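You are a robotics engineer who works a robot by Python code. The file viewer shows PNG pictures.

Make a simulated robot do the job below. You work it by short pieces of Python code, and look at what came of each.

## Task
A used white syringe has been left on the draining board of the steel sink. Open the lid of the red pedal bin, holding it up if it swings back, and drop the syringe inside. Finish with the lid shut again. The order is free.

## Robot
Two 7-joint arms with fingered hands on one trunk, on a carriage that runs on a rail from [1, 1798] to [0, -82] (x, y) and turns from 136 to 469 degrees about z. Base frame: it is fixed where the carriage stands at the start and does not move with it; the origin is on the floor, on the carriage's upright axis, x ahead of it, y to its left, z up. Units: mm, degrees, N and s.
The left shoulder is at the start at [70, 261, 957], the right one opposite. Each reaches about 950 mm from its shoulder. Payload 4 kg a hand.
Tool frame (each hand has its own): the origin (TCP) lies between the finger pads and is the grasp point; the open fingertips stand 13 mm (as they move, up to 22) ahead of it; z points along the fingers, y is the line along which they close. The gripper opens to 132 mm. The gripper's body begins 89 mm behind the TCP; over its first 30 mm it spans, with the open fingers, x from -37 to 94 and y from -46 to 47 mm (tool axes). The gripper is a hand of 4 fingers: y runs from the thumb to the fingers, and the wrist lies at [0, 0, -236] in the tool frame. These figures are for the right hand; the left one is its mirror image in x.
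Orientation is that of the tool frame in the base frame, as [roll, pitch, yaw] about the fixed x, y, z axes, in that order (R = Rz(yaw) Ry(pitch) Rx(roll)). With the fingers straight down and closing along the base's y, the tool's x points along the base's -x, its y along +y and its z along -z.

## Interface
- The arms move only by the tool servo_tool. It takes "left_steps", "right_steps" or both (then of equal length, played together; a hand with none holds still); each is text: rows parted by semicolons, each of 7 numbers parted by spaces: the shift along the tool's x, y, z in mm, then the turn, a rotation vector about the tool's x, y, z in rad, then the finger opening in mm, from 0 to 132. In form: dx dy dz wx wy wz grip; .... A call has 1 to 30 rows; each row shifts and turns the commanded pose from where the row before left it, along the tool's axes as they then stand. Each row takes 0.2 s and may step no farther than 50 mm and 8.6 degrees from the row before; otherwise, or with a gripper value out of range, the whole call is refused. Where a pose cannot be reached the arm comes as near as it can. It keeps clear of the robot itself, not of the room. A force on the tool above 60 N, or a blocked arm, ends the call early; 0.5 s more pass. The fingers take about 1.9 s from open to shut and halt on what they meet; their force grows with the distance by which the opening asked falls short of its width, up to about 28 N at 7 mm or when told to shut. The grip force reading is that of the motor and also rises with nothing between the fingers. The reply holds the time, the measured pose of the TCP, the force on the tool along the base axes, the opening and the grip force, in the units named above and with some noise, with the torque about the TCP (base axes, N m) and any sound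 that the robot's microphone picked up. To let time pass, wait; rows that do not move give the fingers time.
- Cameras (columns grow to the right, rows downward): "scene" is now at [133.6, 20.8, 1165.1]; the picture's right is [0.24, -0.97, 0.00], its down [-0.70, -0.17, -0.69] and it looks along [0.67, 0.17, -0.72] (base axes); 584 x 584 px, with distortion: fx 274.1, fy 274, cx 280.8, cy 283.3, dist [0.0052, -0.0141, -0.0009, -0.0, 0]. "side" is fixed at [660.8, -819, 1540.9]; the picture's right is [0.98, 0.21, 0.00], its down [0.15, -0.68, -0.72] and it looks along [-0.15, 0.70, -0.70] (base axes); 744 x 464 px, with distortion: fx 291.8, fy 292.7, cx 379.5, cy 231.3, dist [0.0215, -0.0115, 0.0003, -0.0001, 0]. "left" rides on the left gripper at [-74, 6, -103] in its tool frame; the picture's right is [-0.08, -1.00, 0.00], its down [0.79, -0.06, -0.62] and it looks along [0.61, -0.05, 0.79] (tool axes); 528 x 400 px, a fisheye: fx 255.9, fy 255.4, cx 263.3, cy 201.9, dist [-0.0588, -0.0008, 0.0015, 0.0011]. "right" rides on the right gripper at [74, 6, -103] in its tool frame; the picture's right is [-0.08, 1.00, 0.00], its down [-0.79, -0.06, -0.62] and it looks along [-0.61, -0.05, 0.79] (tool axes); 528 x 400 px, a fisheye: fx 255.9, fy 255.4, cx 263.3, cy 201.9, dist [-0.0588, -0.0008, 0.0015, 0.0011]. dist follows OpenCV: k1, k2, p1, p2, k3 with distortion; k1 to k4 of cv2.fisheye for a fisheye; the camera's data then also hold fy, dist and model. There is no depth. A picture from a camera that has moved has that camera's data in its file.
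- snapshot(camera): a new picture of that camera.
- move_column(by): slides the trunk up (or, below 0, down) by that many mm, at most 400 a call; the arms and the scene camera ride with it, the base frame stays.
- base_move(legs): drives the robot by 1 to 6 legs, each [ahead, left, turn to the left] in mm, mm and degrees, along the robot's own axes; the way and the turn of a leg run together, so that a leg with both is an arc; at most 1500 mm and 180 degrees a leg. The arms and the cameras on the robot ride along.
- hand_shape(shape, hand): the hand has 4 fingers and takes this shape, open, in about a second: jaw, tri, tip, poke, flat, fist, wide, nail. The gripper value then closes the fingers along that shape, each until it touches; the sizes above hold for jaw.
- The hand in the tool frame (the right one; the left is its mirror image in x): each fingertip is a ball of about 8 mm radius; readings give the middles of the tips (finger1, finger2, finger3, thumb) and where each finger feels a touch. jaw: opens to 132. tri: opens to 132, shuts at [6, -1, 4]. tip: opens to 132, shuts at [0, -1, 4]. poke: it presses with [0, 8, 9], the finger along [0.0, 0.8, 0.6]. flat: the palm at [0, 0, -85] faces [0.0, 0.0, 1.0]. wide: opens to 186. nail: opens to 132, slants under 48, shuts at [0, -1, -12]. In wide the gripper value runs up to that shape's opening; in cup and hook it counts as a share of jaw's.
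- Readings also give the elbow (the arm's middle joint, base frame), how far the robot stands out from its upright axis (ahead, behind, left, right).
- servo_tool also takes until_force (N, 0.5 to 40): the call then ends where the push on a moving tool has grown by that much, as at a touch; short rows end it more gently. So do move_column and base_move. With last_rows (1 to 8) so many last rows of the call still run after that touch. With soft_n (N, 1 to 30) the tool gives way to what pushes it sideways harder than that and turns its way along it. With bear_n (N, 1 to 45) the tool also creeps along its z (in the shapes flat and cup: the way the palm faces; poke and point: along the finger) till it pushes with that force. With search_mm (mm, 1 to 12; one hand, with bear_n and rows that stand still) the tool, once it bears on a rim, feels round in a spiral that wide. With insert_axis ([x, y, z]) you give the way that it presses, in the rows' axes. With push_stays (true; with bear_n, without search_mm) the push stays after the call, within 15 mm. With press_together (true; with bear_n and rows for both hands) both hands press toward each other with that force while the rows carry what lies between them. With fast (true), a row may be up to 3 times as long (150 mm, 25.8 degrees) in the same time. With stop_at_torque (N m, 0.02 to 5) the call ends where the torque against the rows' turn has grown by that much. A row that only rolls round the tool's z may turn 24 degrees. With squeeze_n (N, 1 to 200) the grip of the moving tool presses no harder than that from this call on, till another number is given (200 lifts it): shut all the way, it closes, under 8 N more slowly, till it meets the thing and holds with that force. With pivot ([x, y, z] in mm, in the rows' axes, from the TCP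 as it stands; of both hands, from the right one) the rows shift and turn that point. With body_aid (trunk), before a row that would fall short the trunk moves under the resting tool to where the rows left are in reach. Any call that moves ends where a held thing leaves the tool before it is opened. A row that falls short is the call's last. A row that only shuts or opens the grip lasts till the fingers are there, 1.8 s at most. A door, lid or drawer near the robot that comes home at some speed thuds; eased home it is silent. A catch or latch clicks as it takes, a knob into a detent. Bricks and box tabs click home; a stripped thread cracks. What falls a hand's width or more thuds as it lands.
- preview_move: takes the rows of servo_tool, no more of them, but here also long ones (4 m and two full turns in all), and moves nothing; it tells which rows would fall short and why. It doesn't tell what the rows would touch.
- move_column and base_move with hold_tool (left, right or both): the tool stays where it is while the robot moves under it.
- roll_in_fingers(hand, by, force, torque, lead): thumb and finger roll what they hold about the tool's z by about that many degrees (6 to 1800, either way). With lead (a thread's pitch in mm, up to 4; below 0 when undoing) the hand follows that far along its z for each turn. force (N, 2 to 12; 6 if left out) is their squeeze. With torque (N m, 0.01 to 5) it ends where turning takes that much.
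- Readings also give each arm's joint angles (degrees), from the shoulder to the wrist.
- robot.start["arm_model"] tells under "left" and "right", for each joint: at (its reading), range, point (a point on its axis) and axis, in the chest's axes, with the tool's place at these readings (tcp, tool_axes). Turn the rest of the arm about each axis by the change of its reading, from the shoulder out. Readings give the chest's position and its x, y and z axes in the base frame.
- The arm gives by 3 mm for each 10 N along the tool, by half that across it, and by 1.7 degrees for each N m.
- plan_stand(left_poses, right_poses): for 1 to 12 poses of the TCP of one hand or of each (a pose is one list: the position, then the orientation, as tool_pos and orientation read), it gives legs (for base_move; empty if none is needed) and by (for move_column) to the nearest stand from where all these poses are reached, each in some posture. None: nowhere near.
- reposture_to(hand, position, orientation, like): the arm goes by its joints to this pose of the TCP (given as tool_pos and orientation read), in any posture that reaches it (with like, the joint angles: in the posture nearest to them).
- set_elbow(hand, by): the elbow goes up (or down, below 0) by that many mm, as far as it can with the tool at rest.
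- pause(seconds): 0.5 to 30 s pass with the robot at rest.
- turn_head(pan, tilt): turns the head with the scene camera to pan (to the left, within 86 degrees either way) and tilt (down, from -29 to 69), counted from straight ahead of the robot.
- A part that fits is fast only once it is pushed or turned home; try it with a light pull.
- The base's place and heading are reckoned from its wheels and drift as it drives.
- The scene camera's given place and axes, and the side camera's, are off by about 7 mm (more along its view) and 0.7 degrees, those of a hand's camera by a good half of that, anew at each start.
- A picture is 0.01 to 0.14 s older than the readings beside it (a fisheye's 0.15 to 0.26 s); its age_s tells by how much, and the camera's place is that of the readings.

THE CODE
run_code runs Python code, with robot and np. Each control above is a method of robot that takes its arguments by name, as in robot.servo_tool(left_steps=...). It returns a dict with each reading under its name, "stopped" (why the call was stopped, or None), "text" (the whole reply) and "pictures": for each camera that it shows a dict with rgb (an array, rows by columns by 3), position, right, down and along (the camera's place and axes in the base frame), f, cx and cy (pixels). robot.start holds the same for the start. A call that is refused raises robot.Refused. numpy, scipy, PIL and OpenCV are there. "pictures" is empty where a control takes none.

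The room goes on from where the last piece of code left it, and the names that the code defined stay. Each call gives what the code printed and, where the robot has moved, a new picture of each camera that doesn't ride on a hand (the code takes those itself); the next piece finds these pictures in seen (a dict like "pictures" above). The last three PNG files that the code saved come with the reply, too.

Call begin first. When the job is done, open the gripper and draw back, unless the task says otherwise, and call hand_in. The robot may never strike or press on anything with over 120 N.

Request:
begin()

```text
The code runs in /workdir/runs/start0.
time: 0.0
left_tool_pos: [478.0, 84.8, 1160.8]
left_orientation: [-180.0, 0.0, -179.9]
left_ft_force: [0.0, -0.1, 0.0]
left_moment: [0.0, 0.0, -0.02]
left_grip_width: 131.9
left_gripper_force: 0.1
left_shape: jaw
left_fingertips: [[-23.4, 73.0, 4.9], [-0.8, 74.2, 5.2], [22.9, 74.2, 5.1], [0.0, -75.2, 4.3]]
left_joint angles: [140.9, 14.3, -104.7, 57.6, -46.7, 115.2, -43.3]
left_elbow: [305.8, 324.7, 1235.1]
right_tool_pos: [406.2, -262.8, 1185.2]
right_orientation: [-180.0, 0.1, 179.9]
right_ft_force: [0.5, 0.4, 0.3]
right_moment: [0.0, -0.03, 0.02]
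right_grip_width: 131.8
right_gripper_force: 0.0
right_shape: jaw
right_fingertips: [[22.9, 74.1, 4.0], [0.6, 73.5, 5.5], [-23.3, 74.0, 5.3], [0.3, -75.7, 4.2]]
right_joint angles: [-15.3, 146.7, 47.1, 75.2, -37.3, 114.0, 119.7]
right_elbow: [175.5, -449.7, 1262.6]
trunk travel left (down, up): [-435.0, 505.0]
robot x, y, heading: [-0.7, 0.4, 0.0]
stands out: [579.0, 219.0, 2008.0, 530.0]
chest position: [0.4, 0.8, 958.6]
chest axes: [[1.0, 0.0, 0.0], [0.0, 1.0, 0.0], [0.0, 0.0, 1.0]]
head pan, tilt: [14.0, 46.0]
at 0 s; pictures: scene, side
```

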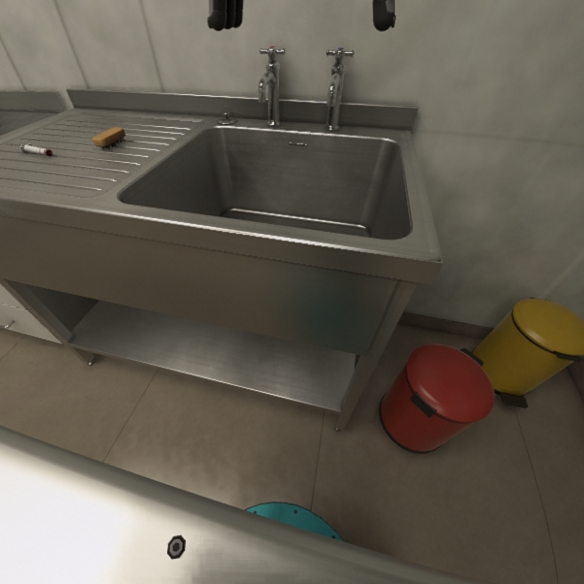

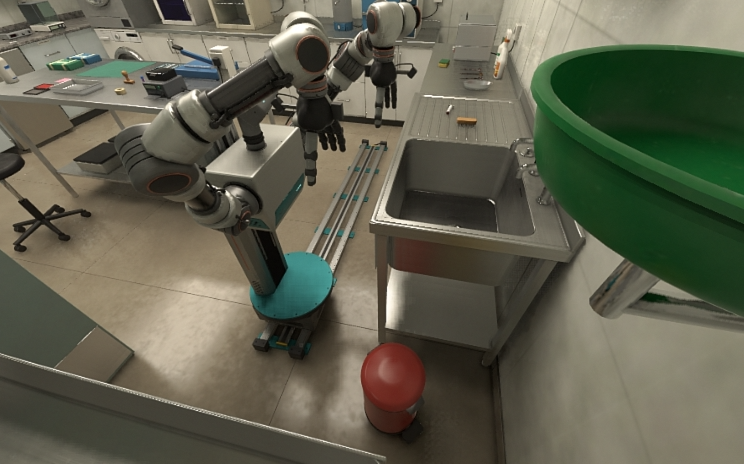

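```python
import json, numpy as np, cv2
from PIL import Image
print(robot.start.keys())
print(robot.start['text'])
print(robot.start['arm_model'])
for k,v in robot.start['pictures'].items():
    print(k,{a:b for a,b in v.items() if a!='rgb'})
print([a for a in dir(robot) if not a.startswith('_')])
def save(rgb,name,box=None,scale=2):
    im=Image.fromarray(np.asarray(rgb).astype(np.uint8))
    if box: im=im.crop(box)
    im=im.resize((int(im.width*scale),int(im.height*scale)),Image.LANCZOS)
    im.save(name)
P=robot.start['pictures']
save(P['scene']['rgb'],'a.png',(360,280,584,480),5)
save(P['side']['rgb'],'b.png',(320,320,480,464),6)
save(P['scene']['rgb'],'c.png',(0,90,200,220),5)
```

```text
dict_keys(['stopped', 'text', 'time', 'left_tool_pos', 'left_orientation', 'left_ft_force', 'left_moment', 'left_grip_width', 'left_gripper_force', 'left_shape', 'left_fingertips', 'left_joint angles', 'left_elbow', 'right_tool_pos', 'right_orientation', 'right_ft_force', 'right_moment', 'right_grip_width', 'right_gripper_force', 'right_shape', 'right_fingertips', 'right_joint angles', 'right_elbow', 'trunk travel left (down, up)', 'robot x, y, heading', 'stands out', 'chest position', 'chest axes', 'head pan, tilt', 'pictures', 'arm_model'])
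time: 0.0
left_tool_pos: [478.0, 84.8, 1160.8]
left_orientation: [-180.0, 0.0, -179.9]
left_ft_force: [0.0, -0.1, 0.0]
left_moment: [0.0, 0.0, -0.02]
left_grip_width: 131.9
left_gripper_force: 0.1
left_shape: jaw
left_fingertips: [[-23.4, 73.0, 4.9], [-0.8, 74.2, 5.2], [22.9, 74.2, 5.1], [0.0, -75.2, 4.3]]
left_joint angles: [140.9, 14.3, -104.7, 57.6, -46.7, 115.2, -43.3]
left_elbow: [305.8, 324.7, 1235.1]
right_tool_pos: [406.2, -262.8, 1185.2]
right_orientation: [-180.0, 0.1, 179.9]
right_ft_force: [0.5, 0.4, 0.3]
right_moment: [0.0, -0.03, 0.02]
right_grip_width: 131.8
right_gripper_force: 0.0
right_shape: jaw
right_fingertips: [[22.9, 74.1, 4.0], [0.6, 73.5, 5.5], [-23.3, 74.0, 5.3], [0.3, -75.7, 4.2]]
right_joint angles: [-15.3, 146.7, 47.1, 75.2, -37.3, 114.0, 119.7]
right_elbow: [175.5, -449.7, 1262.6]
trunk travel left (down, up): [-435.0, 505.0]
robot x, y, heading: [-0.7, 0.4, 0.0]
stands out: [579.0, 219.0, 2008.0, 530.0]
chest position: [0.4, 0.8, 958.6]
chest axes: [[1.0, 0.0, 0.0], [0.0, 1.0, 0.0], [0.0, 0.0, 1.0]]
head pan, tilt: [14.0, 46.0]
{'left': {'at': [140.91, 14.34, -104.66, 57.56, -46.7, 115.16, -43.26], 'range': [[-66.0, 170.0], [-23.0, 147.0], [-147.0, 147.0], [2.0, 144.0], [-164.0, 164.0], [-115.0, 115.0], [-172.0, 172.0]], 'point': [[70.0, 187.9, 0.0], [70.0, 261.0, 0.0], [138.3, 288.7, 84.1], [308.5, 323.9, 281.0], [384.5, 276.6, 345.5], [476.9, 84.3, 441.1], [476.9, 84.3, 386.1]], 'axis': [[0.0, -1.0, 0.0], [-0.7762, 0.0, 0.6305], [-0.6109, -0.2476, -0.752], [0.7114, 0.2452, -0.6587], [-0.621, 0.6582, -0.4257], [0.7274, 0.6862, -0.0001], [-0.0003, 0.0005, 1.0]], 'slides': [False, False, False, False, False, False, False], 'tcp': [477.0, 84.2, 204.8], 'tool_axes': [[-1.0, -0.0012, -0.0003], [-0.0012, 1.0, -0.0005], [0.0003, -0.0005, -1.0]]},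 'right': {'at': [-15.26, 146.68, 47.06, 75.2, -37.34, 113.97, 119.7], 'range': [[-66.0, 170.0], [-23.0, 147.0], [-147.0, 147.0], [2.0, 144.0], [-164.0, 164.0], [-115.0, 115.0], [-172.0, 172.0]], 'point': [[70.0, -187.9, 0.0], [70.0, -261.0, 0.0], [94.6, -322.5, 90.1], [175.8, -446.6, 306.9], [260.3, -420.4, 372.7], [406.7, -262.8, 464.3], [406.8, -262.7, 409.3]], 'axis': [[0.0, -1.0, 0.0], [-0.9648, 0.0, 0.2631], [0.2199, -0.5494, 0.8061], [-0.6078, 0.5692, 0.5537], [0.7939, 0.451, 0.4077], [-0.4939, 0.8695, -0.0002], [0.0015, 0.0006, -1.0]], 'slides': [False, False, False, False, False, False, False], 'tcp': [407.1, -262.6, 228.0], 'tool_axes': [[-1.0, 0.0019, -0.0015], [0.0019, 1.0, 0.0006], [0.0015, 0.0006, -1.0]]}}
scene {'position': array([ 133.6,   20.8, 1165.1]), 'right': array([ 0.2413, -0.9704,  0.    ]), 'down': array([-0.698 , -0.1736, -0.6947]), 'along': array([ 0.6742,  0.1677, -0.7193]), 'f': 274.1, 'cx': 280.8, 'cy': 283.3, 'fy': 274.0, 'dist': array([ 0.0052, -0.0141, -0.0009, -0.    ,  0.    ]), 'model': 'radial', 'age_s': 0.03}
right {'position': array([ 331.7, -256.7, 1289.9]), 'right': array([0.0777, 0.997 , 0.001 ]), 'down': array([ 0.7839, -0.0617,  0.618 ]), 'along': array([ 0.6161, -0.0472, -0.7863]), 'f': 255.9, 'cx': 263.3, 'cy': 201.9, 'fy': 255.4, 'dist': array([-0.0588, -0.0008,  0.0015,  0.0011]), 'model': 'fisheye', 'age_s': 0.184}
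left {'position': array([ 552.1,   90.7, 1263.7]), 'right': array([ 7.820e-02, -9.969e-01, -4.000e-04]), 'down': array([-0.7851, -0.0619,  0.6162]), 'along': array([-0.6144, -0.0479, -0.7876]), 'f': 255.9, 'cx': 263.3, 'cy': 201.9, 'fy': 255.4, 'dist': array([-0.0588, -0.0008,  0.0015,  0.0011]), 'model': 'fisheye', 'age_s': 0.179}
side {'position': array([ 660.8, -819. , 1540.9]), 'right': array([0.9777, 0.2101, 0.    ]), 'down': array([ 0.1469, -0.6833, -0.7153]), 'along': array([-0.1503,  0.6993, -0.6989]), 'f': 291.8, 'cx': 379.5, 'cy': 231.3, 'fy': 292.7, 'dist': array([ 0.0215, -0.0115,  0.0003, -0.0001,  0.    ]), 'model': 'radial', 'age_s': 0.048}
['Refused', 'start']
at 0 s; pictures: a.png, b.png, c.png
```

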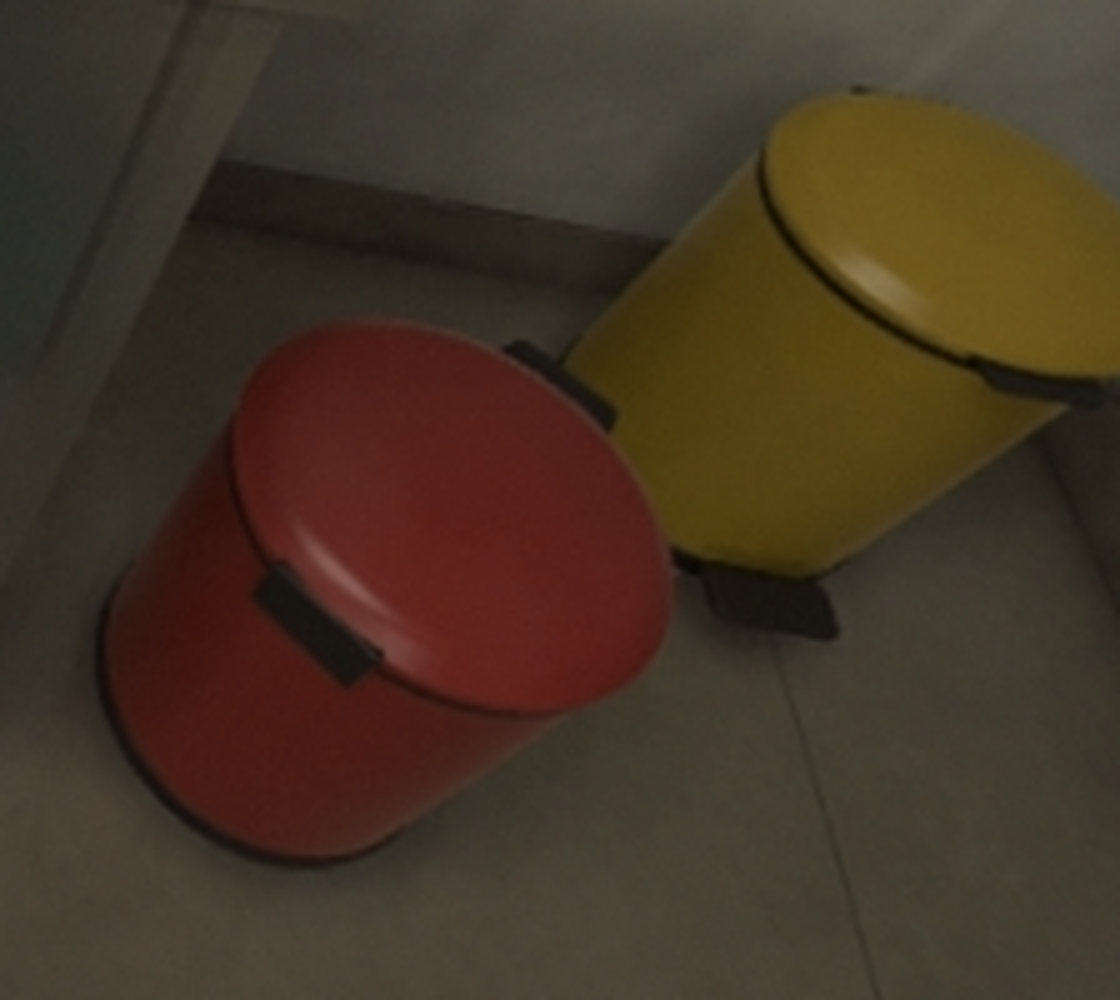

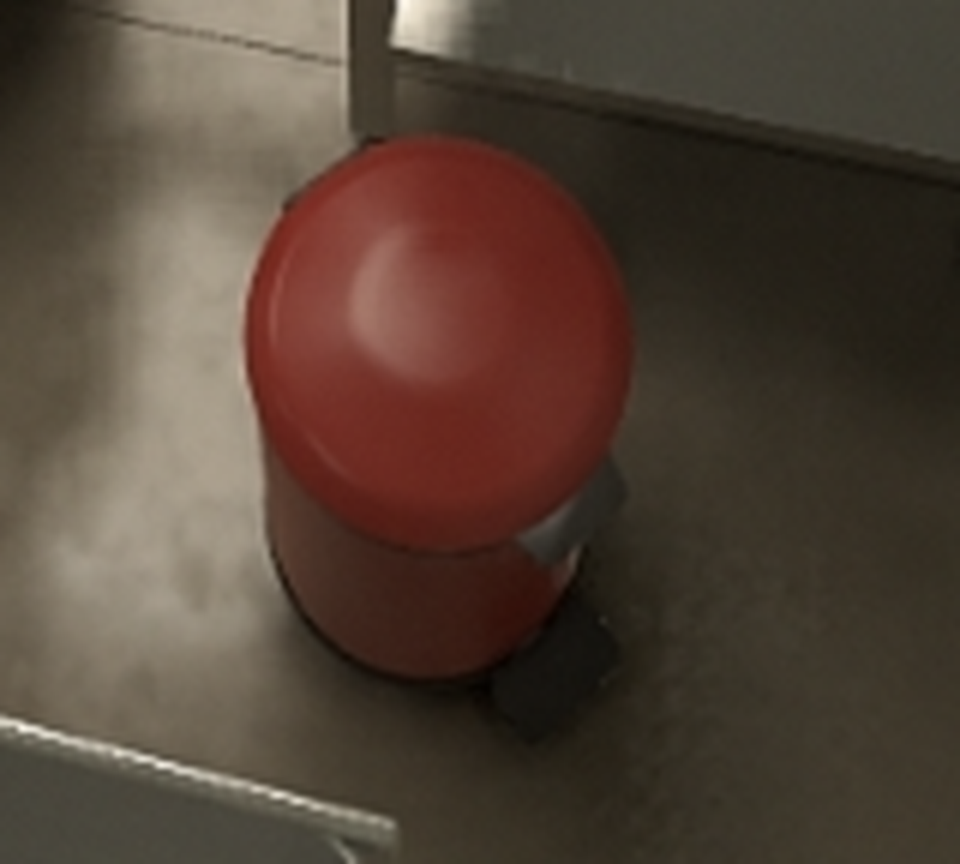

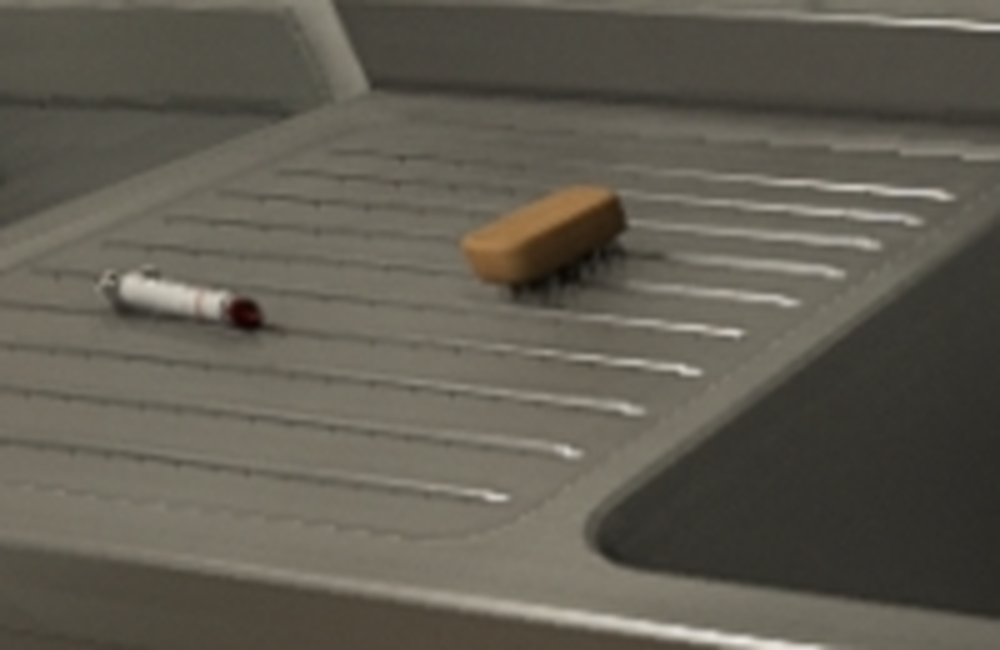

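```python
from scipy.spatial.transform import Rotation as Rot
np.set_printoptions(precision=1,suppress=True,linewidth=150)
def Kmat(c): return np.array([[c['f'],0,c['cx']],[0,c['fy'],c['cy']],[0,0,1.]])
def Rc(c): return np.array([c['right'],c['down'],c['along']]).T
def ray(c,u,v):
    p=np.array([[[u,v]]],float)
    if c['model']=='fisheye': q=cv2.fisheye.undistortPoints(p,Kmat(c),np.array(c['dist'],float))[0,0]
    else: q=cv2.undistortPoints(p,Kmat(c),np.array(c['dist'],float))[0,0]
    d=Rc(c)@np.array([q[0],q[1],1]); return np.array(c['position'],float),d/np.linalg.norm(d)
def proj(c,X):
    X=np.atleast_2d(np.array(X,float)); Y=(X-c['position'])@Rc(c)
    if c['model']=='fisheye':
        r=np.hypot(Y[:,0],Y[:,1]); th=np.arctan2(r,Y[:,2]); k=c['dist']
        td=th*(1+k[0]*th**2+k[1]*th**4+k[2]*th**6+k[3]*th**8)
        s=td/np.maximum(r,1e-9)
        return np.c_[c['f']*Y[:,0]*s+c['cx'],c['fy']*Y[:,1]*s+c['cy']]
    return cv2.projectPoints(Y.reshape(-1,1,3),np.zeros(3),np.zeros(3),Kmat(c),np.array(c['dist'],float))[0][:,0]
def atz(c,u,v,z):
    o,d=ray(c,u,v); return o+d*(z-o[2])/d[2]
def tri(*obs):
    A=np.zeros((3,3));b=np.zeros(3);L=[]
    for c,u,v in obs:
        o,d=ray(c,u,v);M=np.eye(3)-np.outer(d,d);A+=M;b+=M@o;L.append((o,M))
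    X=np.linalg.solve(A,b); return X,np.array([np.linalg.norm(M@(X-o)) for o,M in L])
S=P['scene'];D=P['side']
print('tab c1',tri((S,360+525/5,280+343/5),(D,320+628/6,320+492/6)))
print('tab c2',tri((S,360+615/5,280+410/5),(D,320+552/6,320+562/6)))
print('lid',tri((S,360+455/5,280+505/5),(D,320+440/6,320+335/6)))
print('sink corner',tri((S,441,262),(D,370,222)))
print('syr',tri((S,36,150),(D,450,109)))
print('brush',tri((S,109,135),(D,466,120)))
print('yellow',atz(S,360+760/5,280+575/5,0))
save(P['right']['rgb'],'a.png',None,2)
save(P['left']['rgb'],'b.png',None,2)
save(P['side']['rgb'],'c.png',None,2)
```

```text
tab c1 (array([ 750.1, -461.9,  352.5]), array([2., 2.]))
tab c2 (array([ 710. , -508.1,  353.4]), array([1.8, 1.8]))
lid (array([ 621.6, -397.5,  348.8]), array([3.7, 3.7]))
sink corner (array([ 483.4, -135.9,  895.8]), array([1.6, 1.6]))
syr (array([698.9, 820.7, 900.6]), array([4., 4.]))
brush (array([779.9, 647.3, 922.1]), array([3.4, 3.4]))
yellow [ 819.8 -823.4    0. ]
at 0 s; pictures: a.png, b.png, c.png
```

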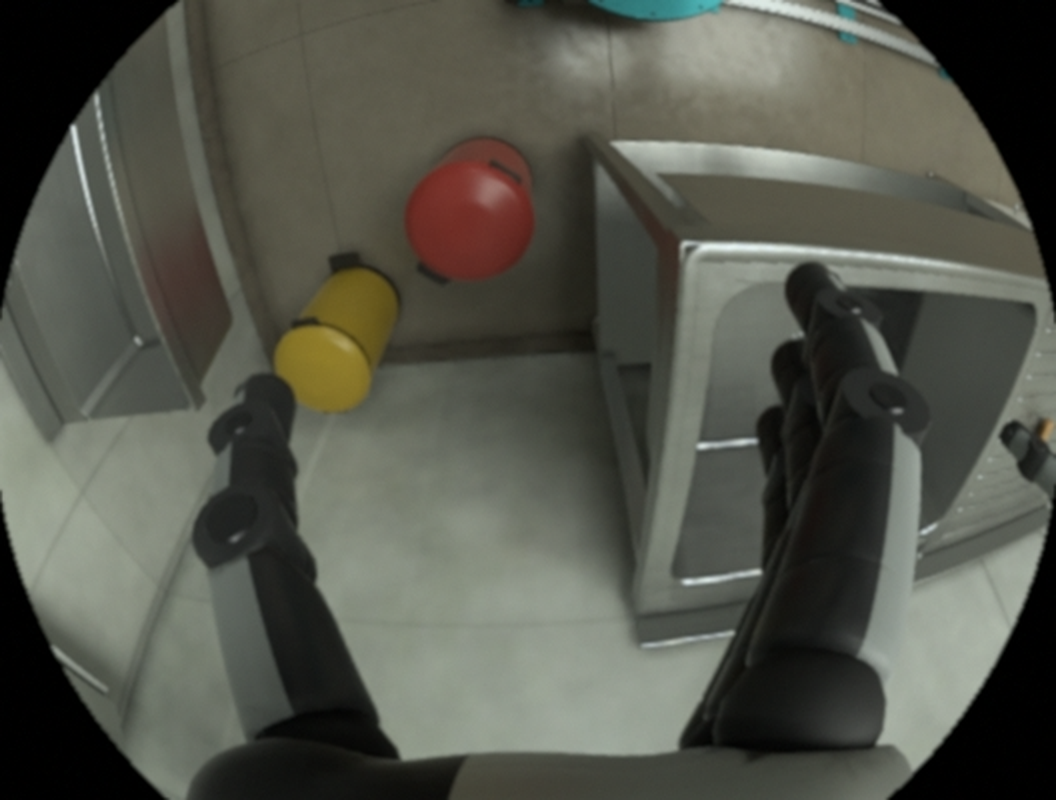

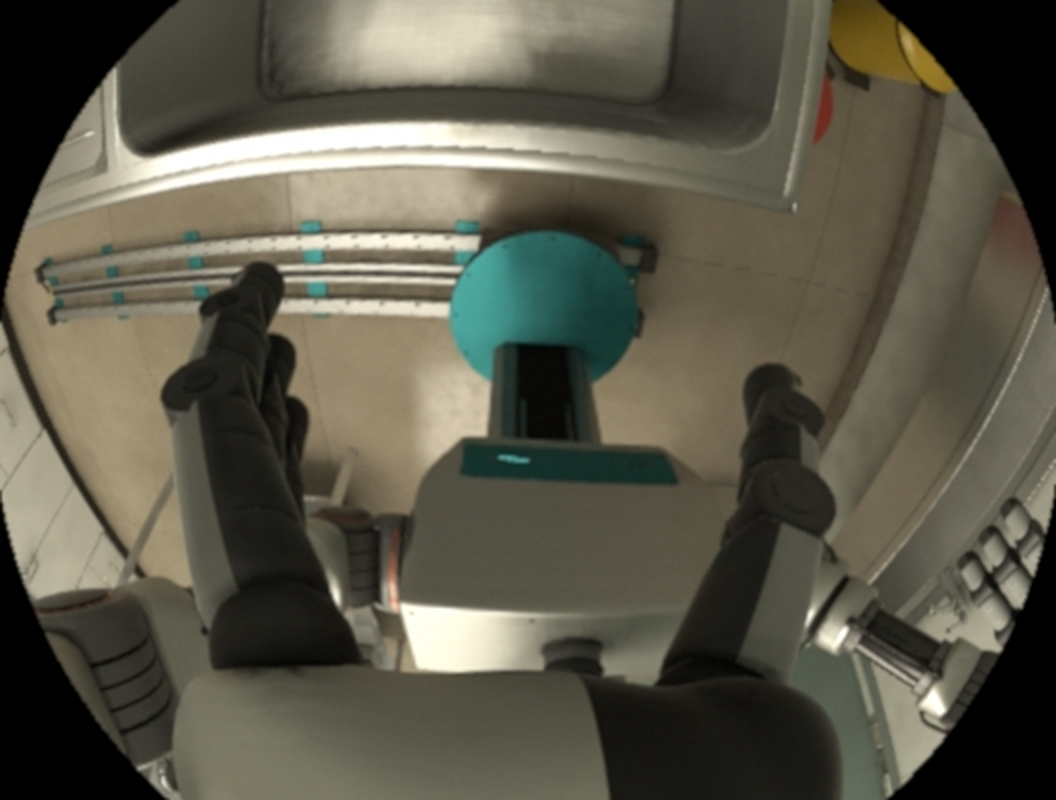

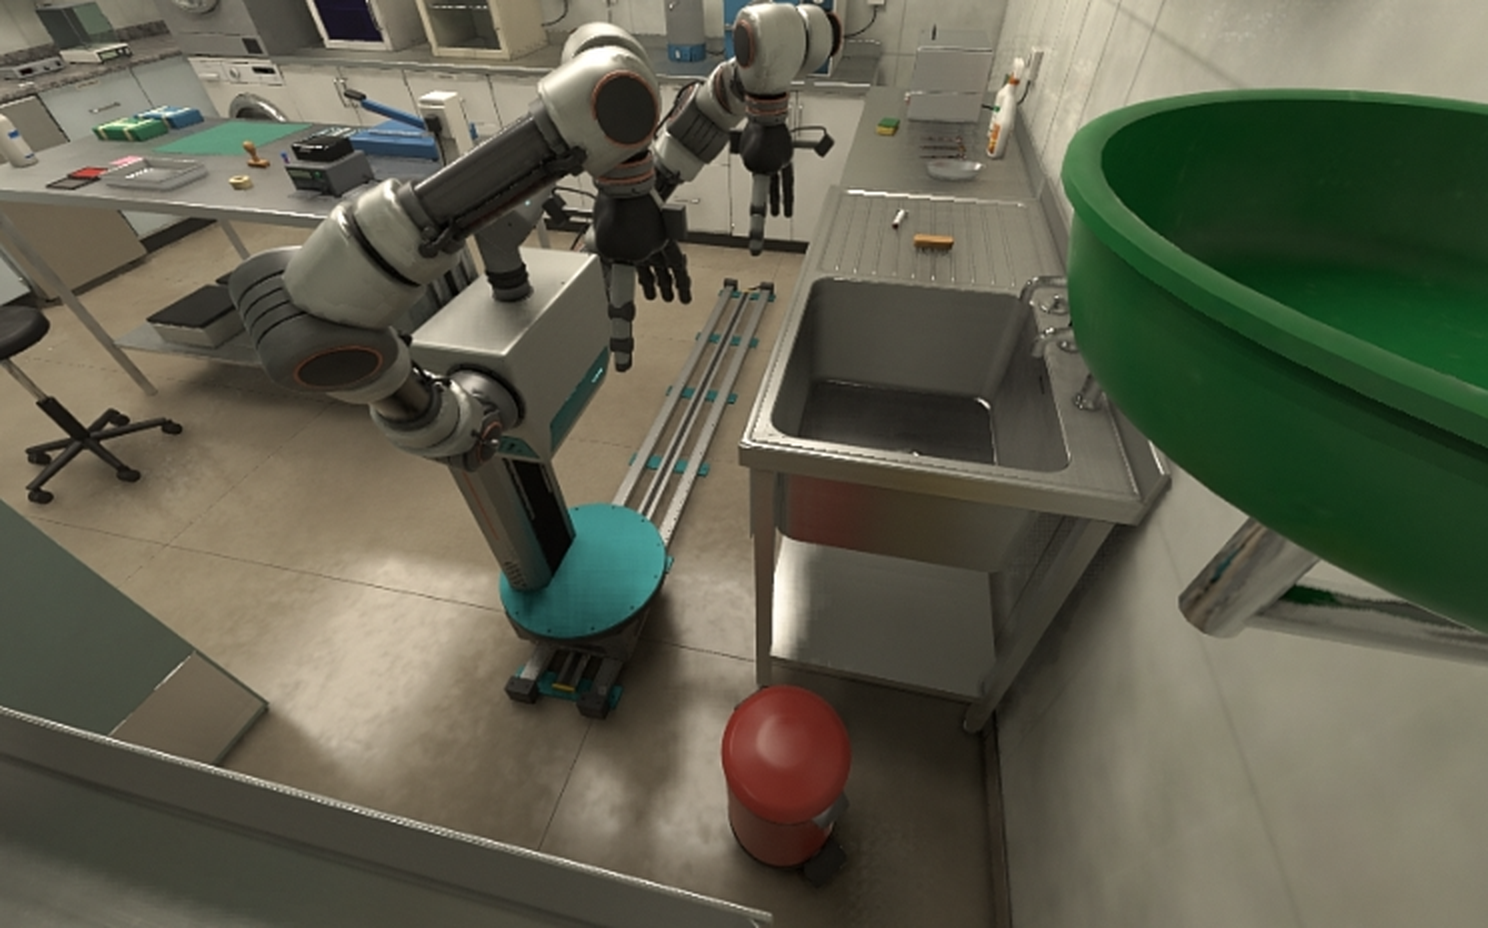

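```python
r=robot.turn_head(pan=-40,tilt=40)
print(r['text'], r['pictures'].keys())
S1=robot.snapshot(camera='scene')['pictures']['scene']
save(S1['rgb'],'a.png',None,2)
r=robot.turn_head(pan=-85,tilt=30)
S2=robot.snapshot(camera='scene')['pictures']['scene']
save(S2['rgb'],'b.png',None,2)
r=robot.turn_head(pan=60,tilt=25)
S3=robot.snapshot(camera='scene')['pictures']['scene']
save(S3['rgb'],'c.png',None,2)
```

```text
time: 1.6
left_tool_pos: [478.0, 84.7, 1160.8]
left_orientation: [-180.0, 0.0, -179.9]
left_ft_force: [-0.1, 0.4, -1.1]
left_moment: [-0.03, 0.03, 0.03]
left_grip_width: 131.9
left_gripper_force: 0.1
left_shape: jaw
left_fingertips: [[-23.4, 73.0, 4.9], [-0.8, 74.2, 5.2], [22.9, 74.2, 5.1], [0.0, -75.2, 4.3]]
left_joint angles: [140.9, 14.3, -104.7, 57.6, -46.7, 115.2, -43.3]
left_elbow: [305.8, 324.7, 1235.1]
right_tool_pos: [406.1, -262.8, 1185.2]
right_orientation: [-180.0, 0.1, 179.9]
right_ft_force: [-0.3, 0.2, 0.2]
right_moment: [0.04, 0.01, 0.02]
right_grip_width: 131.8
right_gripper_force: 0.1
right_shape: jaw
right_fingertips: [[22.9, 74.1, 4.0], [0.6, 73.5, 5.5], [-23.3, 74.0, 5.3], [0.3, -75.7, 4.2]]
right_joint angles: [-15.3, 146.7, 47.1, 75.2, -37.3, 114.0, 119.7]
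right_elbow: [175.5, -449.7, 1262.6]
trunk travel left (down, up): [-435.0, 505.0]
robot x, y, heading: [-0.7, 0.4, 0.0]
stands out: [579.0, 218.0, 2008.0, 530.0]
chest position: [0.4, 0.8, 958.5]
chest axes: [[1.0, 0.0, 0.0], [0.0, 1.0, 0.0], [0.0, 0.0, 1.0]]
head pan, tilt: [-39.9, 40.0] dict_keys([])
at 6 s; pictures: scene, side, a.png, b.png, c.png
```

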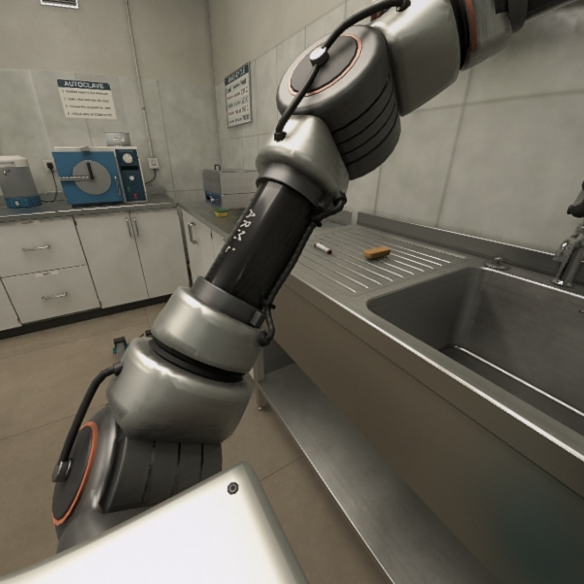

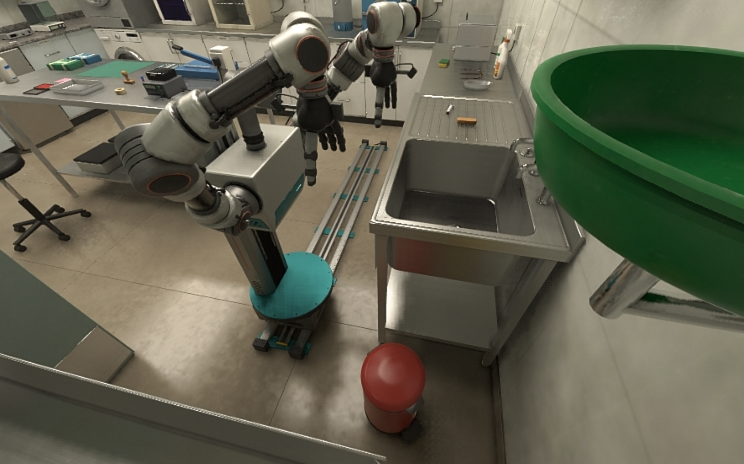

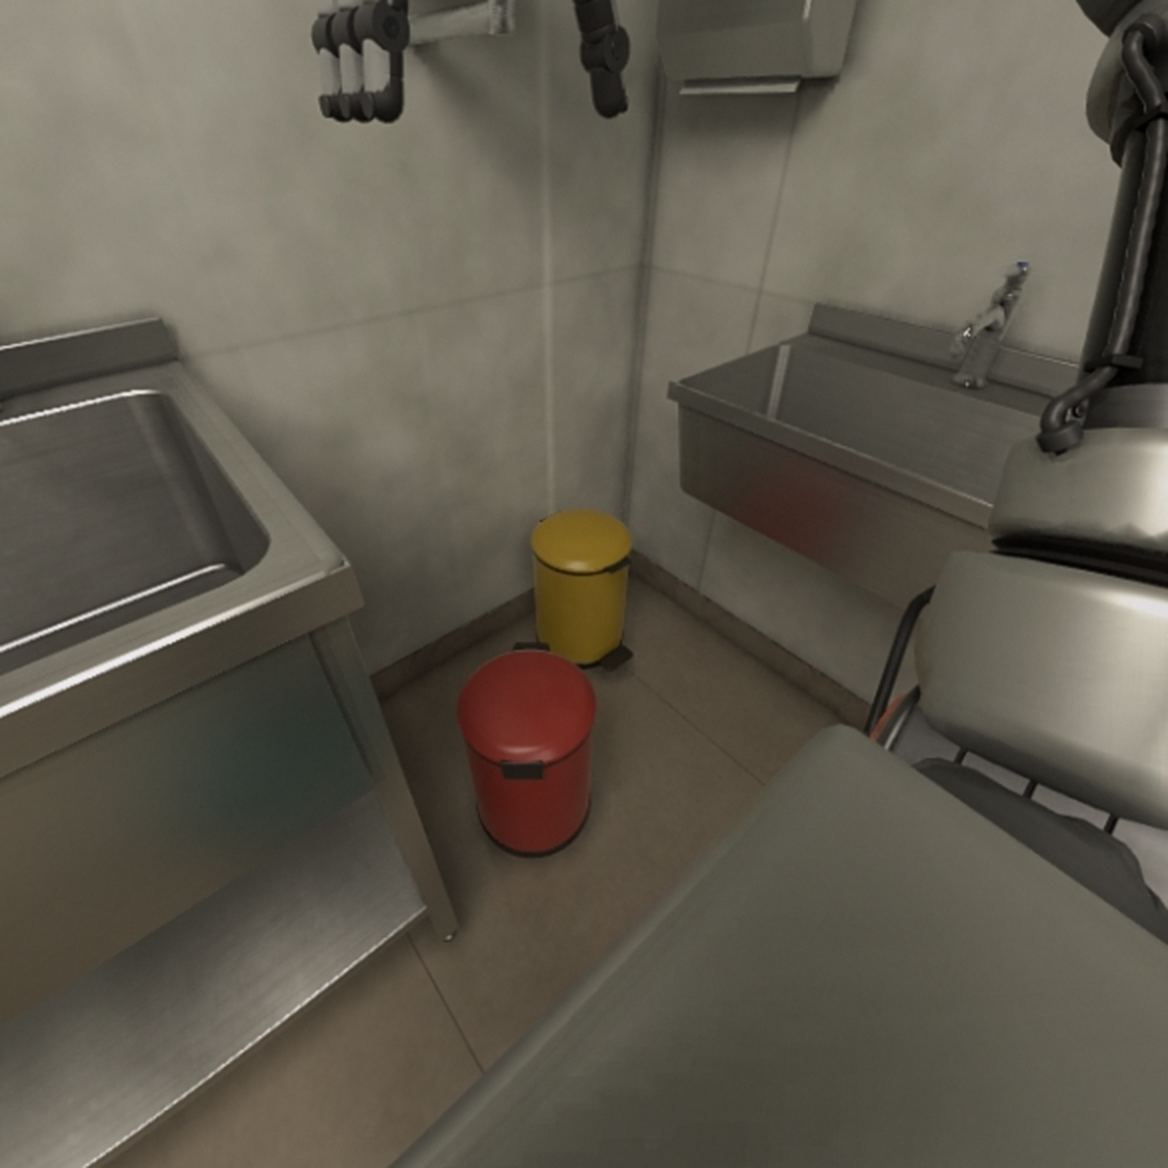

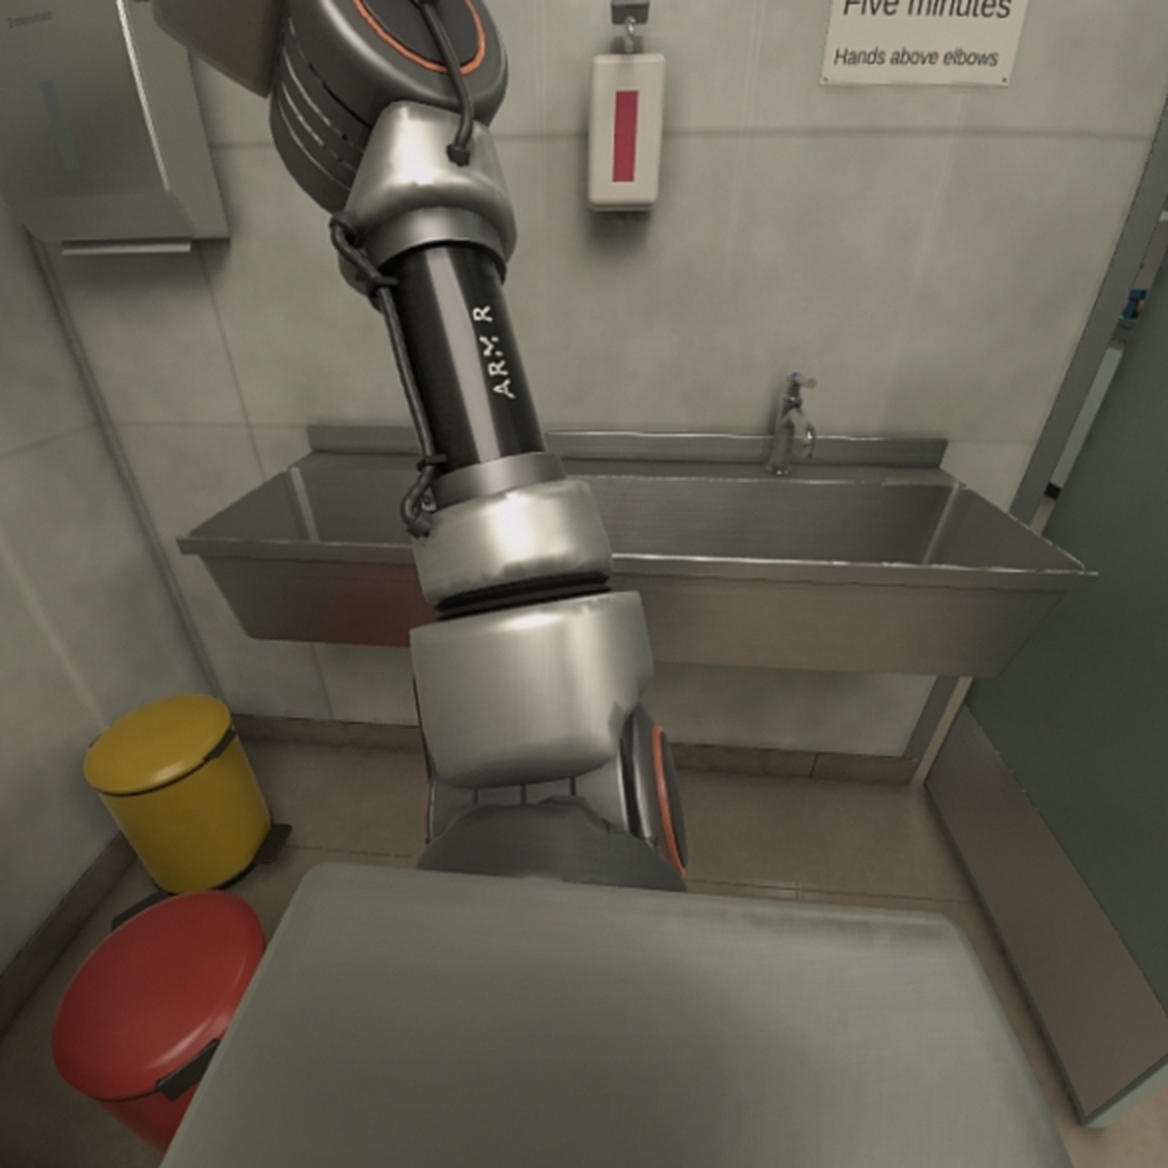

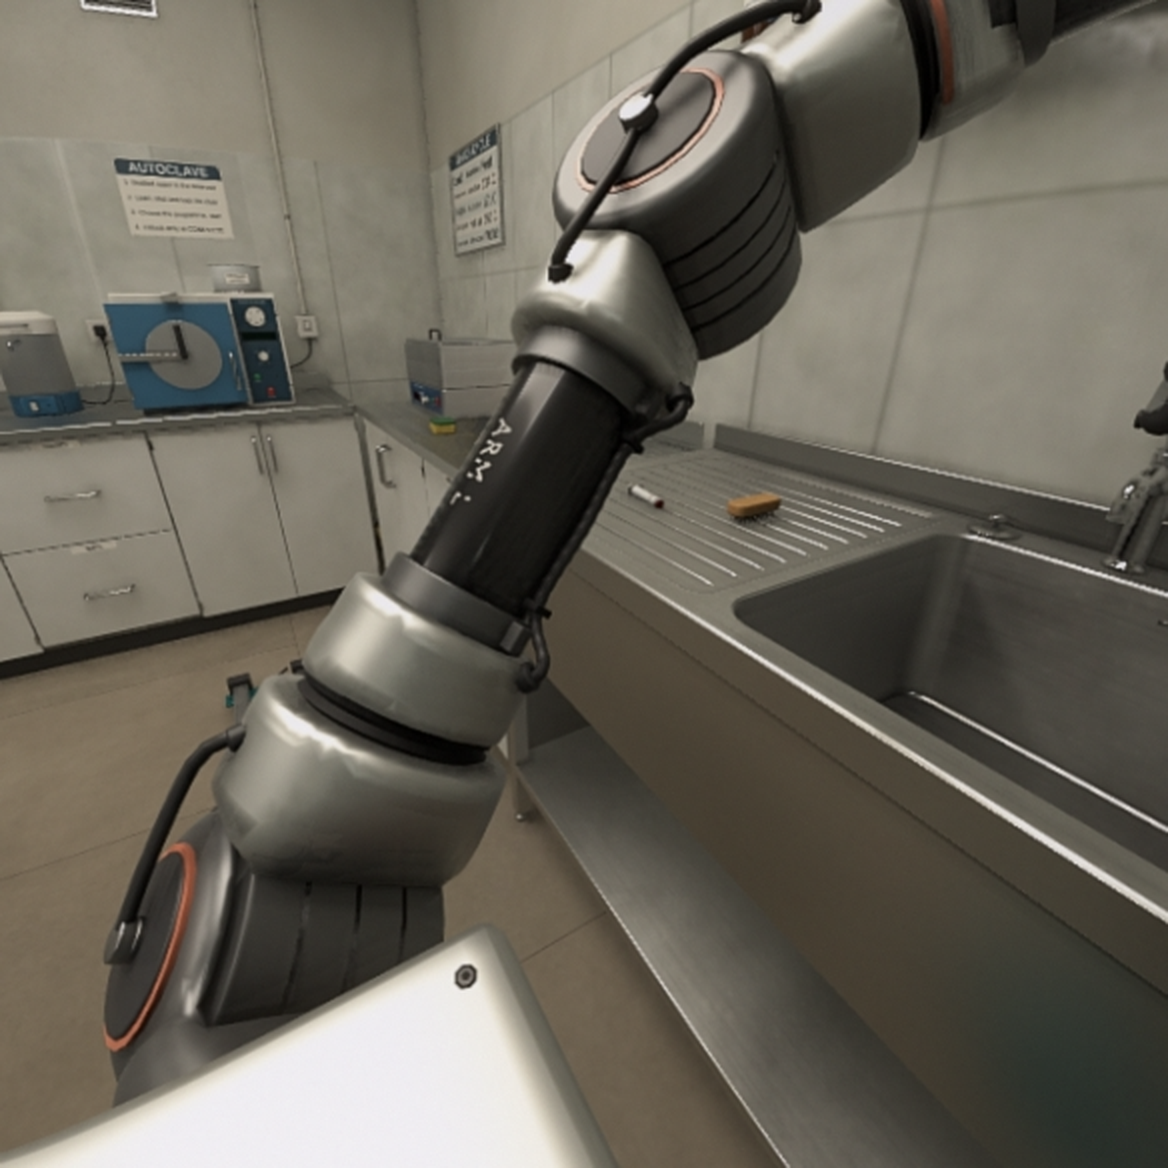

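```python
RH=P['right']
print('trough corner',tri((S1,669/2,383/2),(S2,178/2,541/2),(D,770/2,915/2)))
print('trough corner',tri((S1,669/2,383/2),(D,770/2,915/2)))
tc=tri((S1,669/2,383/2),(D,770/2,915/2))[0]
print('trough other end',atz(S2,1097/2,574/2,tc[2]))
print('trough bottom',tri((S1,682/2,488/2),(RH,232/2,322/2)))
print('door corner',atz(S2,1090/2,1125/2,0),atz(D,268/2,705/2,0))
print('wall',atz(S1,450/2,665/2,0),atz(S1,800/2,690/2,0))
print('leg foot',atz(S1,450/2,938/2,0))
print('sink corner',tri((S1,346/2,563/2),(D,370,222),(S,441,262)))
print('sink back corner',tri((S1,180/2,360/2),(D,1140/2,505/2)))
print('hinge',tri((S1,523/2,768/2),(RH,507/2,170/2)))
print('tab',tri((S1,531/2,646/2),(RH,431/2,275/2),(D,320+590/6,320+527/6)))

AM=robot.start['arm_model']
def fk(hand,q):
    m=AM[hand]; R=np.eye(3); t=np.zeros(3); pts=[];axs=[]
    for i in range(7):
        p=np.array(m['point'][i]);a=np.array(m['axis'][i]);a=a/np.linalg.norm(a)
        pts.append(R@p+t);axs.append(R@a)
        th=np.radians(q[i]-m['at'][i]);Kx=np.array([[0,-a[2],a[1]],[a[2],0,-a[0]],[-a[1],a[0],0]])
        Ri=np.eye(3)+np.sin(th)*Kx+(1-np.cos(th))*Kx@Kx
        t=R@(p-Ri@p)+t;R=R@Ri
    return R@np.array(m['tcp'])+t, R@np.array(m['tool_axes']).T, np.array(pts),np.array(axs)
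for h in ('left','right'):
    p,R,pts,axs=fk(h,AM[h]['at']); print(p,R); print(np.linalg.norm(pts[3]-pts[1]),np.linalg.norm(pts[5]-pts[3]))
    p,R,pts,axs=fk(h,[0,0,0,0,0,0,0]);print(p,R,pts,axs)
```

```text
trough corner (array([ 648.8, -719.8,  845.4]), array([3.4, 5. , 1.7]))
trough corner (array([ 650.6, -718.3,  847. ]), array([0.8, 0.8]))
trough other end [-551.8 -730.9  847. ]
trough bottom (array([ 622.6, -753.6,  657.7]), array([1.2, 1.2]))
door corner [-763.5 -438.     0. ] [-743.9 -439.1    0. ]
wall [1067.4 -450.6    0. ] [  404.9 -1112.2     0. ]
leg foot [ 506.8 -113.2    0. ]
sink corner (array([ 484. , -138.5,  897.3]), array([3.2, 1.2, 3.7]))
sink back corner (array([1084.2, -145.3,  896. ]), array([1.6, 1.6]))
hinge (array([ 516.9, -307.1,  364.3]), array([1.9, 1.9]))
tab (array([ 728.7, -482.9,  343.8]), array([3.2, 3.1, 3.5]))
[477.   84.2 204.8] [[-1. -0.  0.]
 [-0.  1. -0.]
 [-0. -0. -1.]]
373.897927247531 333.7644828318316
[  70.   325.6 -939.3] [[ 0.  1. -0.]
 [ 1. -0. -0.]
 [-0. -0. -1.]] [[  70.   187.9    0. ]
 [  70.   261.     0. ]
 [  70.   261.  -111.8]
 [ 101.4  261.  -372.6]
 [  70.   261.  -478.4]
 [  70.   325.7 -703. ]
 [  70.   325.7 -758. ]] [[ 0. -1.  0.]
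 [ 1.  0.  0.]
 [-0.  0.  1.]
 [-0. -1.  0.]
 [ 0.  0.  1.]
 [-0. -1.  0.]
 [ 0.  0.  1.]]
[ 407.1 -262.6  228. ] [[-1.  0.  0.]
 [ 0.  1.  0.]
 [-0.  0. -1.]]
373.9366390178957 334.4727343147719
[  70.2 -325.7 -939.3] [[ 0.  1.  0.]
 [ 1. -0.  0.]
 [ 0.  0. -1.]] [[  70.  -187.9    0. ]
 [  70.  -261.     0. ]
 [  70.  -260.9 -111.8]
 [ 101.4 -260.9 -372.6]
 [  70.2 -260.9 -478.4]
 [  70.2 -325.6 -703. ]
 [  70.1 -325.7 -758. ]] [[ 0. -1.  0.]
 [-1.  0. -0.]
 [ 0.  0. -1.]
 [ 0. -1. -0.]
 [ 0.  0. -1.]
 [ 0. -1. -0.]
 [ 0.  0. -1.]]
at 6 s; pictures: none, as the robot has not moved
```

```python
from scipy.optimize import least_squares
import time
ST={'r':r}
def upd(r):
    ST['r']=r; return r
def show(r,hands=('left','right')):
    print('t',r['time'],'stopped',r['stopped'],'base',r['robot x, y, heading'],'chest',r['chest position'])
    for h in hands:
        print(' ',h,np.array(r[h+'_tool_pos']),np.array(r[h+'_orientation']),'F',np.array(r[h+'_ft_force']),'M',r[h+'_moment'],'w',r[h+'_grip_width'],'gf',r[h+'_gripper_force'],'q',np.array(r[h+'_joint angles']),'el',np.array(r[h+'_elbow']))
    known=('time','left_tool','left_ori','left_ft','left_mom','left_grip','left_shape','left_fingertips','left_joint','left_elbow','right_tool','right_ori','right_ft','right_mom','right_grip','right_shape','right_fingertips','right_joint','right_elbow','trunk travel','robot x','stands out','chest','head pan')
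    for l in r['text'].split('\n'):
        if not l.startswith(known): print('  >>',l)
def cur(h):
    r=ST['r']; return np.array(r[h+'_tool_pos'],float),Rot.from_euler('xyz',r[h+'_orientation'],degrees=True).as_matrix()
def eul(R): return [float(a) for a in Rot.from_matrix(R).as_euler('xyz',degrees=True)]
def unit(a): a=np.array(a,float); return a/np.linalg.norm(a)
def frame(z,y):
    z=unit(z);y=np.array(y,float);y=unit(y-z*(y@z));return np.array([np.cross(y,z),y,z]).T
def Rz(d): return Rot.from_euler('z',d,degrees=True).as_matrix()
def rows_from(p,R,poses):
    out=[]
    for (p2,R2,g) in poses:
        d=R.T@(np.array(p2)-p); w=Rot.from_matrix(R.T@R2).as_rotvec()
        out.append('%.2f %.2f %.2f %.5f %.5f %.5f %.1f'%(*d,*w,g)); p,R=np.array(p2,float),R2
    return out
def interp(p,R,p2,R2,g,step=30,astep=6):
    p2=np.array(p2,float);w=Rot.from_matrix(R.T@R2).as_rotvec()
    n=int(max(1,np.ceil(np.linalg.norm(p2-p)/step),np.ceil(np.degrees(np.linalg.norm(w))/astep)))
    return [(p+(p2-p)*k/n,R@Rot.from_rotvec(w*k/n).as_matrix(),g) for k in range(1,n+1)]
def play(h,poses,**kw):
    p,R=cur(h);rows=rows_from(p,R,poses)
    for i in range(0,len(rows),30):
        r=upd(robot.servo_tool(**{h+'_steps':';'.join(rows[i:i+30])},**kw))
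        if r['stopped']: break
    return r
def goto(h,p2,R2=None,g=None,step=30,astep=6,**kw):
    p,R=cur(h)
    if R2 is None:R2=R
    if g is None:g=GR[h]
    GR[h]=g
    return play(h,interp(p,R,p2,R2,g,step,astep),**kw)
def preview(h,p2,R2=None,step=40,astep=8):
    p,R=cur(h)
    if R2 is None:R2=R
    rows=rows_from(p,R,interp(p,R,p2,R2,GR[h],step,astep))
    return robot.preview_move(**{h+'_steps':';'.join(rows[:30])})['text']
GR={'left':132,'right':132}
def snap(cam):
    r=robot.snapshot(camera=cam); return r['pictures'][cam]
# obstacles
BOX={'sink':([484,-140,0],[1100,3000,900]),'trough':([-555,-1200,650],[652,-718,850]),'wallx':([1070,-2000,0],[2000,3000,3000]),'wally':([-2000,-2000,0],[2000,-1110,3000]),'floor':([-3000,-3000,-500],[3000,3000,0]),'taps':([880,0,900],[1100,400,1150])}
def dbox(X,b):
    lo,hi=np.array(b[0]),np.array(b[1]);d=np.maximum(lo-X,X-hi)
    return np.linalg.norm(np.maximum(d,0),axis=-1)+np.minimum(d.max(-1),0)
def dcyl(X,c,rad,h):
    d=np.stack([np.hypot(X[...,0]-c[0],X[...,1]-c[1])-rad,X[...,2]-h],-1)
    return np.linalg.norm(np.maximum(d,0),axis=-1)+np.minimum(d.max(-1),0)
def world_fk(h,q,stand):
    p,R,pts,axs=fk(h,q);Rw=Rz(stand[2]);o=np.array([stand[0],stand[1],stand[3]])
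    return Rw@p+o,Rw@R,pts@Rw.T+o,axs@Rw.T
def spheres(h,q,stand):
    p,R,pts,axs=world_fk(h,q,stand)
    X=[];rad=[]
    for t,rr in ((0,75),(.25,70),(.5,55),(.75,55),(1,70)): X.append(pts[1]+(pts[3]-pts[1])*t);rad.append(rr)
    w0=pts[4]+axs[4]*((pts[5]-pts[4])@axs[4])
    for t,rr in ((0,60),(.33,50),(.66,50),(1,55)): X.append(pts[4]+(w0-pts[4])*t);rad.append(rr)
    X.append(pts[5]);rad.append(55)
    X.append(p+R@[0,0,-170]);rad.append(45)
    X.append(p+R@[0,0,-115]);rad.append(50)
    X.append(p+R@[80 if h=='right' else -80,6,-112]);rad.append(28)
    return np.array(X),np.array(rad)
def clear(h,q,stand,withbin=True):
    X,rad=spheres(h,q,stand)
    o={k:(dbox(X,b)-rad).min() for k,b in BOX.items()}
    if withbin:o['bin']=(dcyl(X,(625,-397),130,385)-rad).min()
    o['ybin']=(dcyl(X,(900,-800),140,400)-rad).min()
    Xc=(X-[stand[0],stand[1],stand[3]])@Rz(stand[2])
    o['self']=(dbox(Xc[2:],([-200,-180,-130],[170,180,110]))-rad[2:]).min()+30
    return o
def ik(h,p,R,stand,q0,w0=0.02):
    lo,hi=np.array(AM[h]['range']).T
    q0=np.clip(q0,lo+3.01,hi-3.01)
    def f(q):
        pp,RR,_,_=world_fk(h,q,stand)
        return np.r_[pp-p,Rot.from_matrix(R.T@RR).as_rotvec()*300,(q-q0)*w0]
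    s=least_squares(f,q0,bounds=(lo+3,hi-3),max_nfev=60)
    return s.x,np.linalg.norm(s.fun[:6])
def iks(h,p,R,stand,n=12,seed=0):
    rng=np.random.default_rng(seed);lo,hi=np.array(AM[h]['range']).T;out=[]
    for i in range(n):
        q,e=ik(h,np.array(p,float),R,stand,rng.uniform(lo,hi),0.002)
        if e<1.5:
            c=clear(h,q,stand);k=min(c,key=c.get);out.append((c[k],k,q,np.min(np.minimum(q-lo,hi-q))))
    return sorted(out,key=lambda a:-a[0])
def stand_now():
    r=ST['r'];return (r['chest position'][0],r['chest position'][1],r['robot x, y, heading'][2],r['chest position'][2])
U=unit([0.77,-0.64,0]);V=np.array([-U[1],U[0],0]);Z=np.array([0,0,1.])
TAB=np.array([729,-483,350.])
t0=time.time()
for hd in (-40,-55,-70):
  for cz in (700,900):
    for tilt in (0,25,45):
        z=-Z*np.cos(np.radians(tilt))+U*np.sin(np.radians(tilt))
        for sg in (1,-1):
            o=iks('left',TAB,frame(z,sg*V),(0,-80,hd,cz),n=6)
            if o: print(hd,cz,tilt,sg,round(o[0][0]),o[0][1],o[0][2])
print(time.time()-t0)
```

```text
-40 700 25 1 -57 sink [  99.1    5.1 -144.    63.2  101.8  -34.   150.2]
-40 700 25 -1 -67 sink [  94.1    7.2 -144.    38.4  -52.8   40.3  114.6]
-40 700 45 1 -92 sink [  52.    16.1  -39.6   65.5 -161.    62.   -59.6]
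-40 700 45 -1 -74 sink [  99.3    8.2 -144.    57.7 -105.1   25.3  168.2]
-40 900 45 1 -4 bin [  56.   -19.7  111.2   16.6 -150.1   -6.7  130.5]
-40 900 45 -1 -43 sink [  52.8    3.   -46.7   19.4 -161.    24.   119. ]
-55 700 0 1 30 bin [  86.9   -4.3  129.    21.  -126.4  -73.9   92.8]
-55 700 0 -1 30 bin [  89.5   -3.   144.    23.2 -141.6  -70.9  -85.9]
-55 700 25 1 19 bin [  99.2  -18.7  135.7   62.6 -109.6  -34.7   65.9]
-55 700 25 -1 5 bin [ 101.9  -16.2  143.4   63.3 -118.3  -30.5 -111.4]
-55 700 45 1 -4 bin [102.4 -20.  136.8  78.9 -51.8 -23.7   7.3]
-55 700 45 -1 -122 sink [  89.5   43.8 -112.3   79.8 -134.6   46.8  168.4]
-55 900 25 1 19 bin [  70.   -11.3  124.2   33.  -108.2  -28.3   81.6]
-55 900 25 -1 5 bin [  69.   -11.8  120.    32.7 -103.8  -29.6  -98.8]
-55 900 45 1 -4 bin [ 78.7  -6.3 144.   54.3 -21.2 -17.3 -26.3]
-55 900 45 -1 -40 bin [  71.2  -15.8  120.7   51.8  -34.2  -18.1 -169. ]
-70 700 0 1 30 bin [ 108.7   14.8  143.6   71.4   41.9   48.  -117. ]
-70 700 0 -1 30 bin [ 90.3  -2.1 109.8  75.8  84.7  71.   47.5]
-70 700 25 1 19 bin [103.   -5.  131.8  78.3 -93.5 -34.7  44.2]
-70 700 25 -1 5 bin [ 81.8 -16.9 106.  100.3 125.   61.   24.9]
-70 700 45 1 -4 bin [ 96.2 -12.8 120.8  94.4 -40.3 -40.7   5.1]
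-70 700 45 -1 -40 bin [  92.3  -15.6  115.5   94.4  -40.5  -43.2 -169. ]
-70 900 0 1 30 bin [ 62.8  13.1  97.8  12.5 -85.  -64.   91.6]
-70 900 0 -1 30 bin [  68.2   14.8  144.    15.5 -132.7  -57.8  -87.7]
-70 900 25 1 19 bin [ 77.2   0.7 132.9  54.6 -83.4 -26.8  47.9]
-70 900 25 -1 5 bin [ 78.4  -0.6 141.9  76.  135.4  28.    0.6]
-70 900 45 1 -70 sink [  56.3   54.4  -94.7   71.3 -161.    39.1    5.9]
-70 900 45 -1 -40 bin [  66.   -10.4  111.5   71.2  -19.4  -34.1 -169. ]
58.77272629737854
at 6 s; pictures: none, as the robot has not moved
```

```python
upd(robot.turn_head(pan=-38,tilt=48))
R0=frame(-Z,[0,1,0])
print(preview('right',[480,-470,900],Rz(25)@R0))
print(preview('right',[600,-540,580],Rz(50)@R0))
```

```text
every row is in reach
right fingertips at the last pose, as now bent (base frame): [[429.0, -412.0, 895.0], [450.0, -403.0, 895.0], [471.0, -393.0, 895.0], [513.0, -538.0, 896.0]]
every row is in reach
right fingertips at the last pose, as now bent (base frame): [[529.0, -510.0, 576.0], [543.0, -492.0, 576.0], [558.0, -475.0, 576.0], [657.0, -588.0, 577.0]]
at 8 s; pictures: scene, side
```

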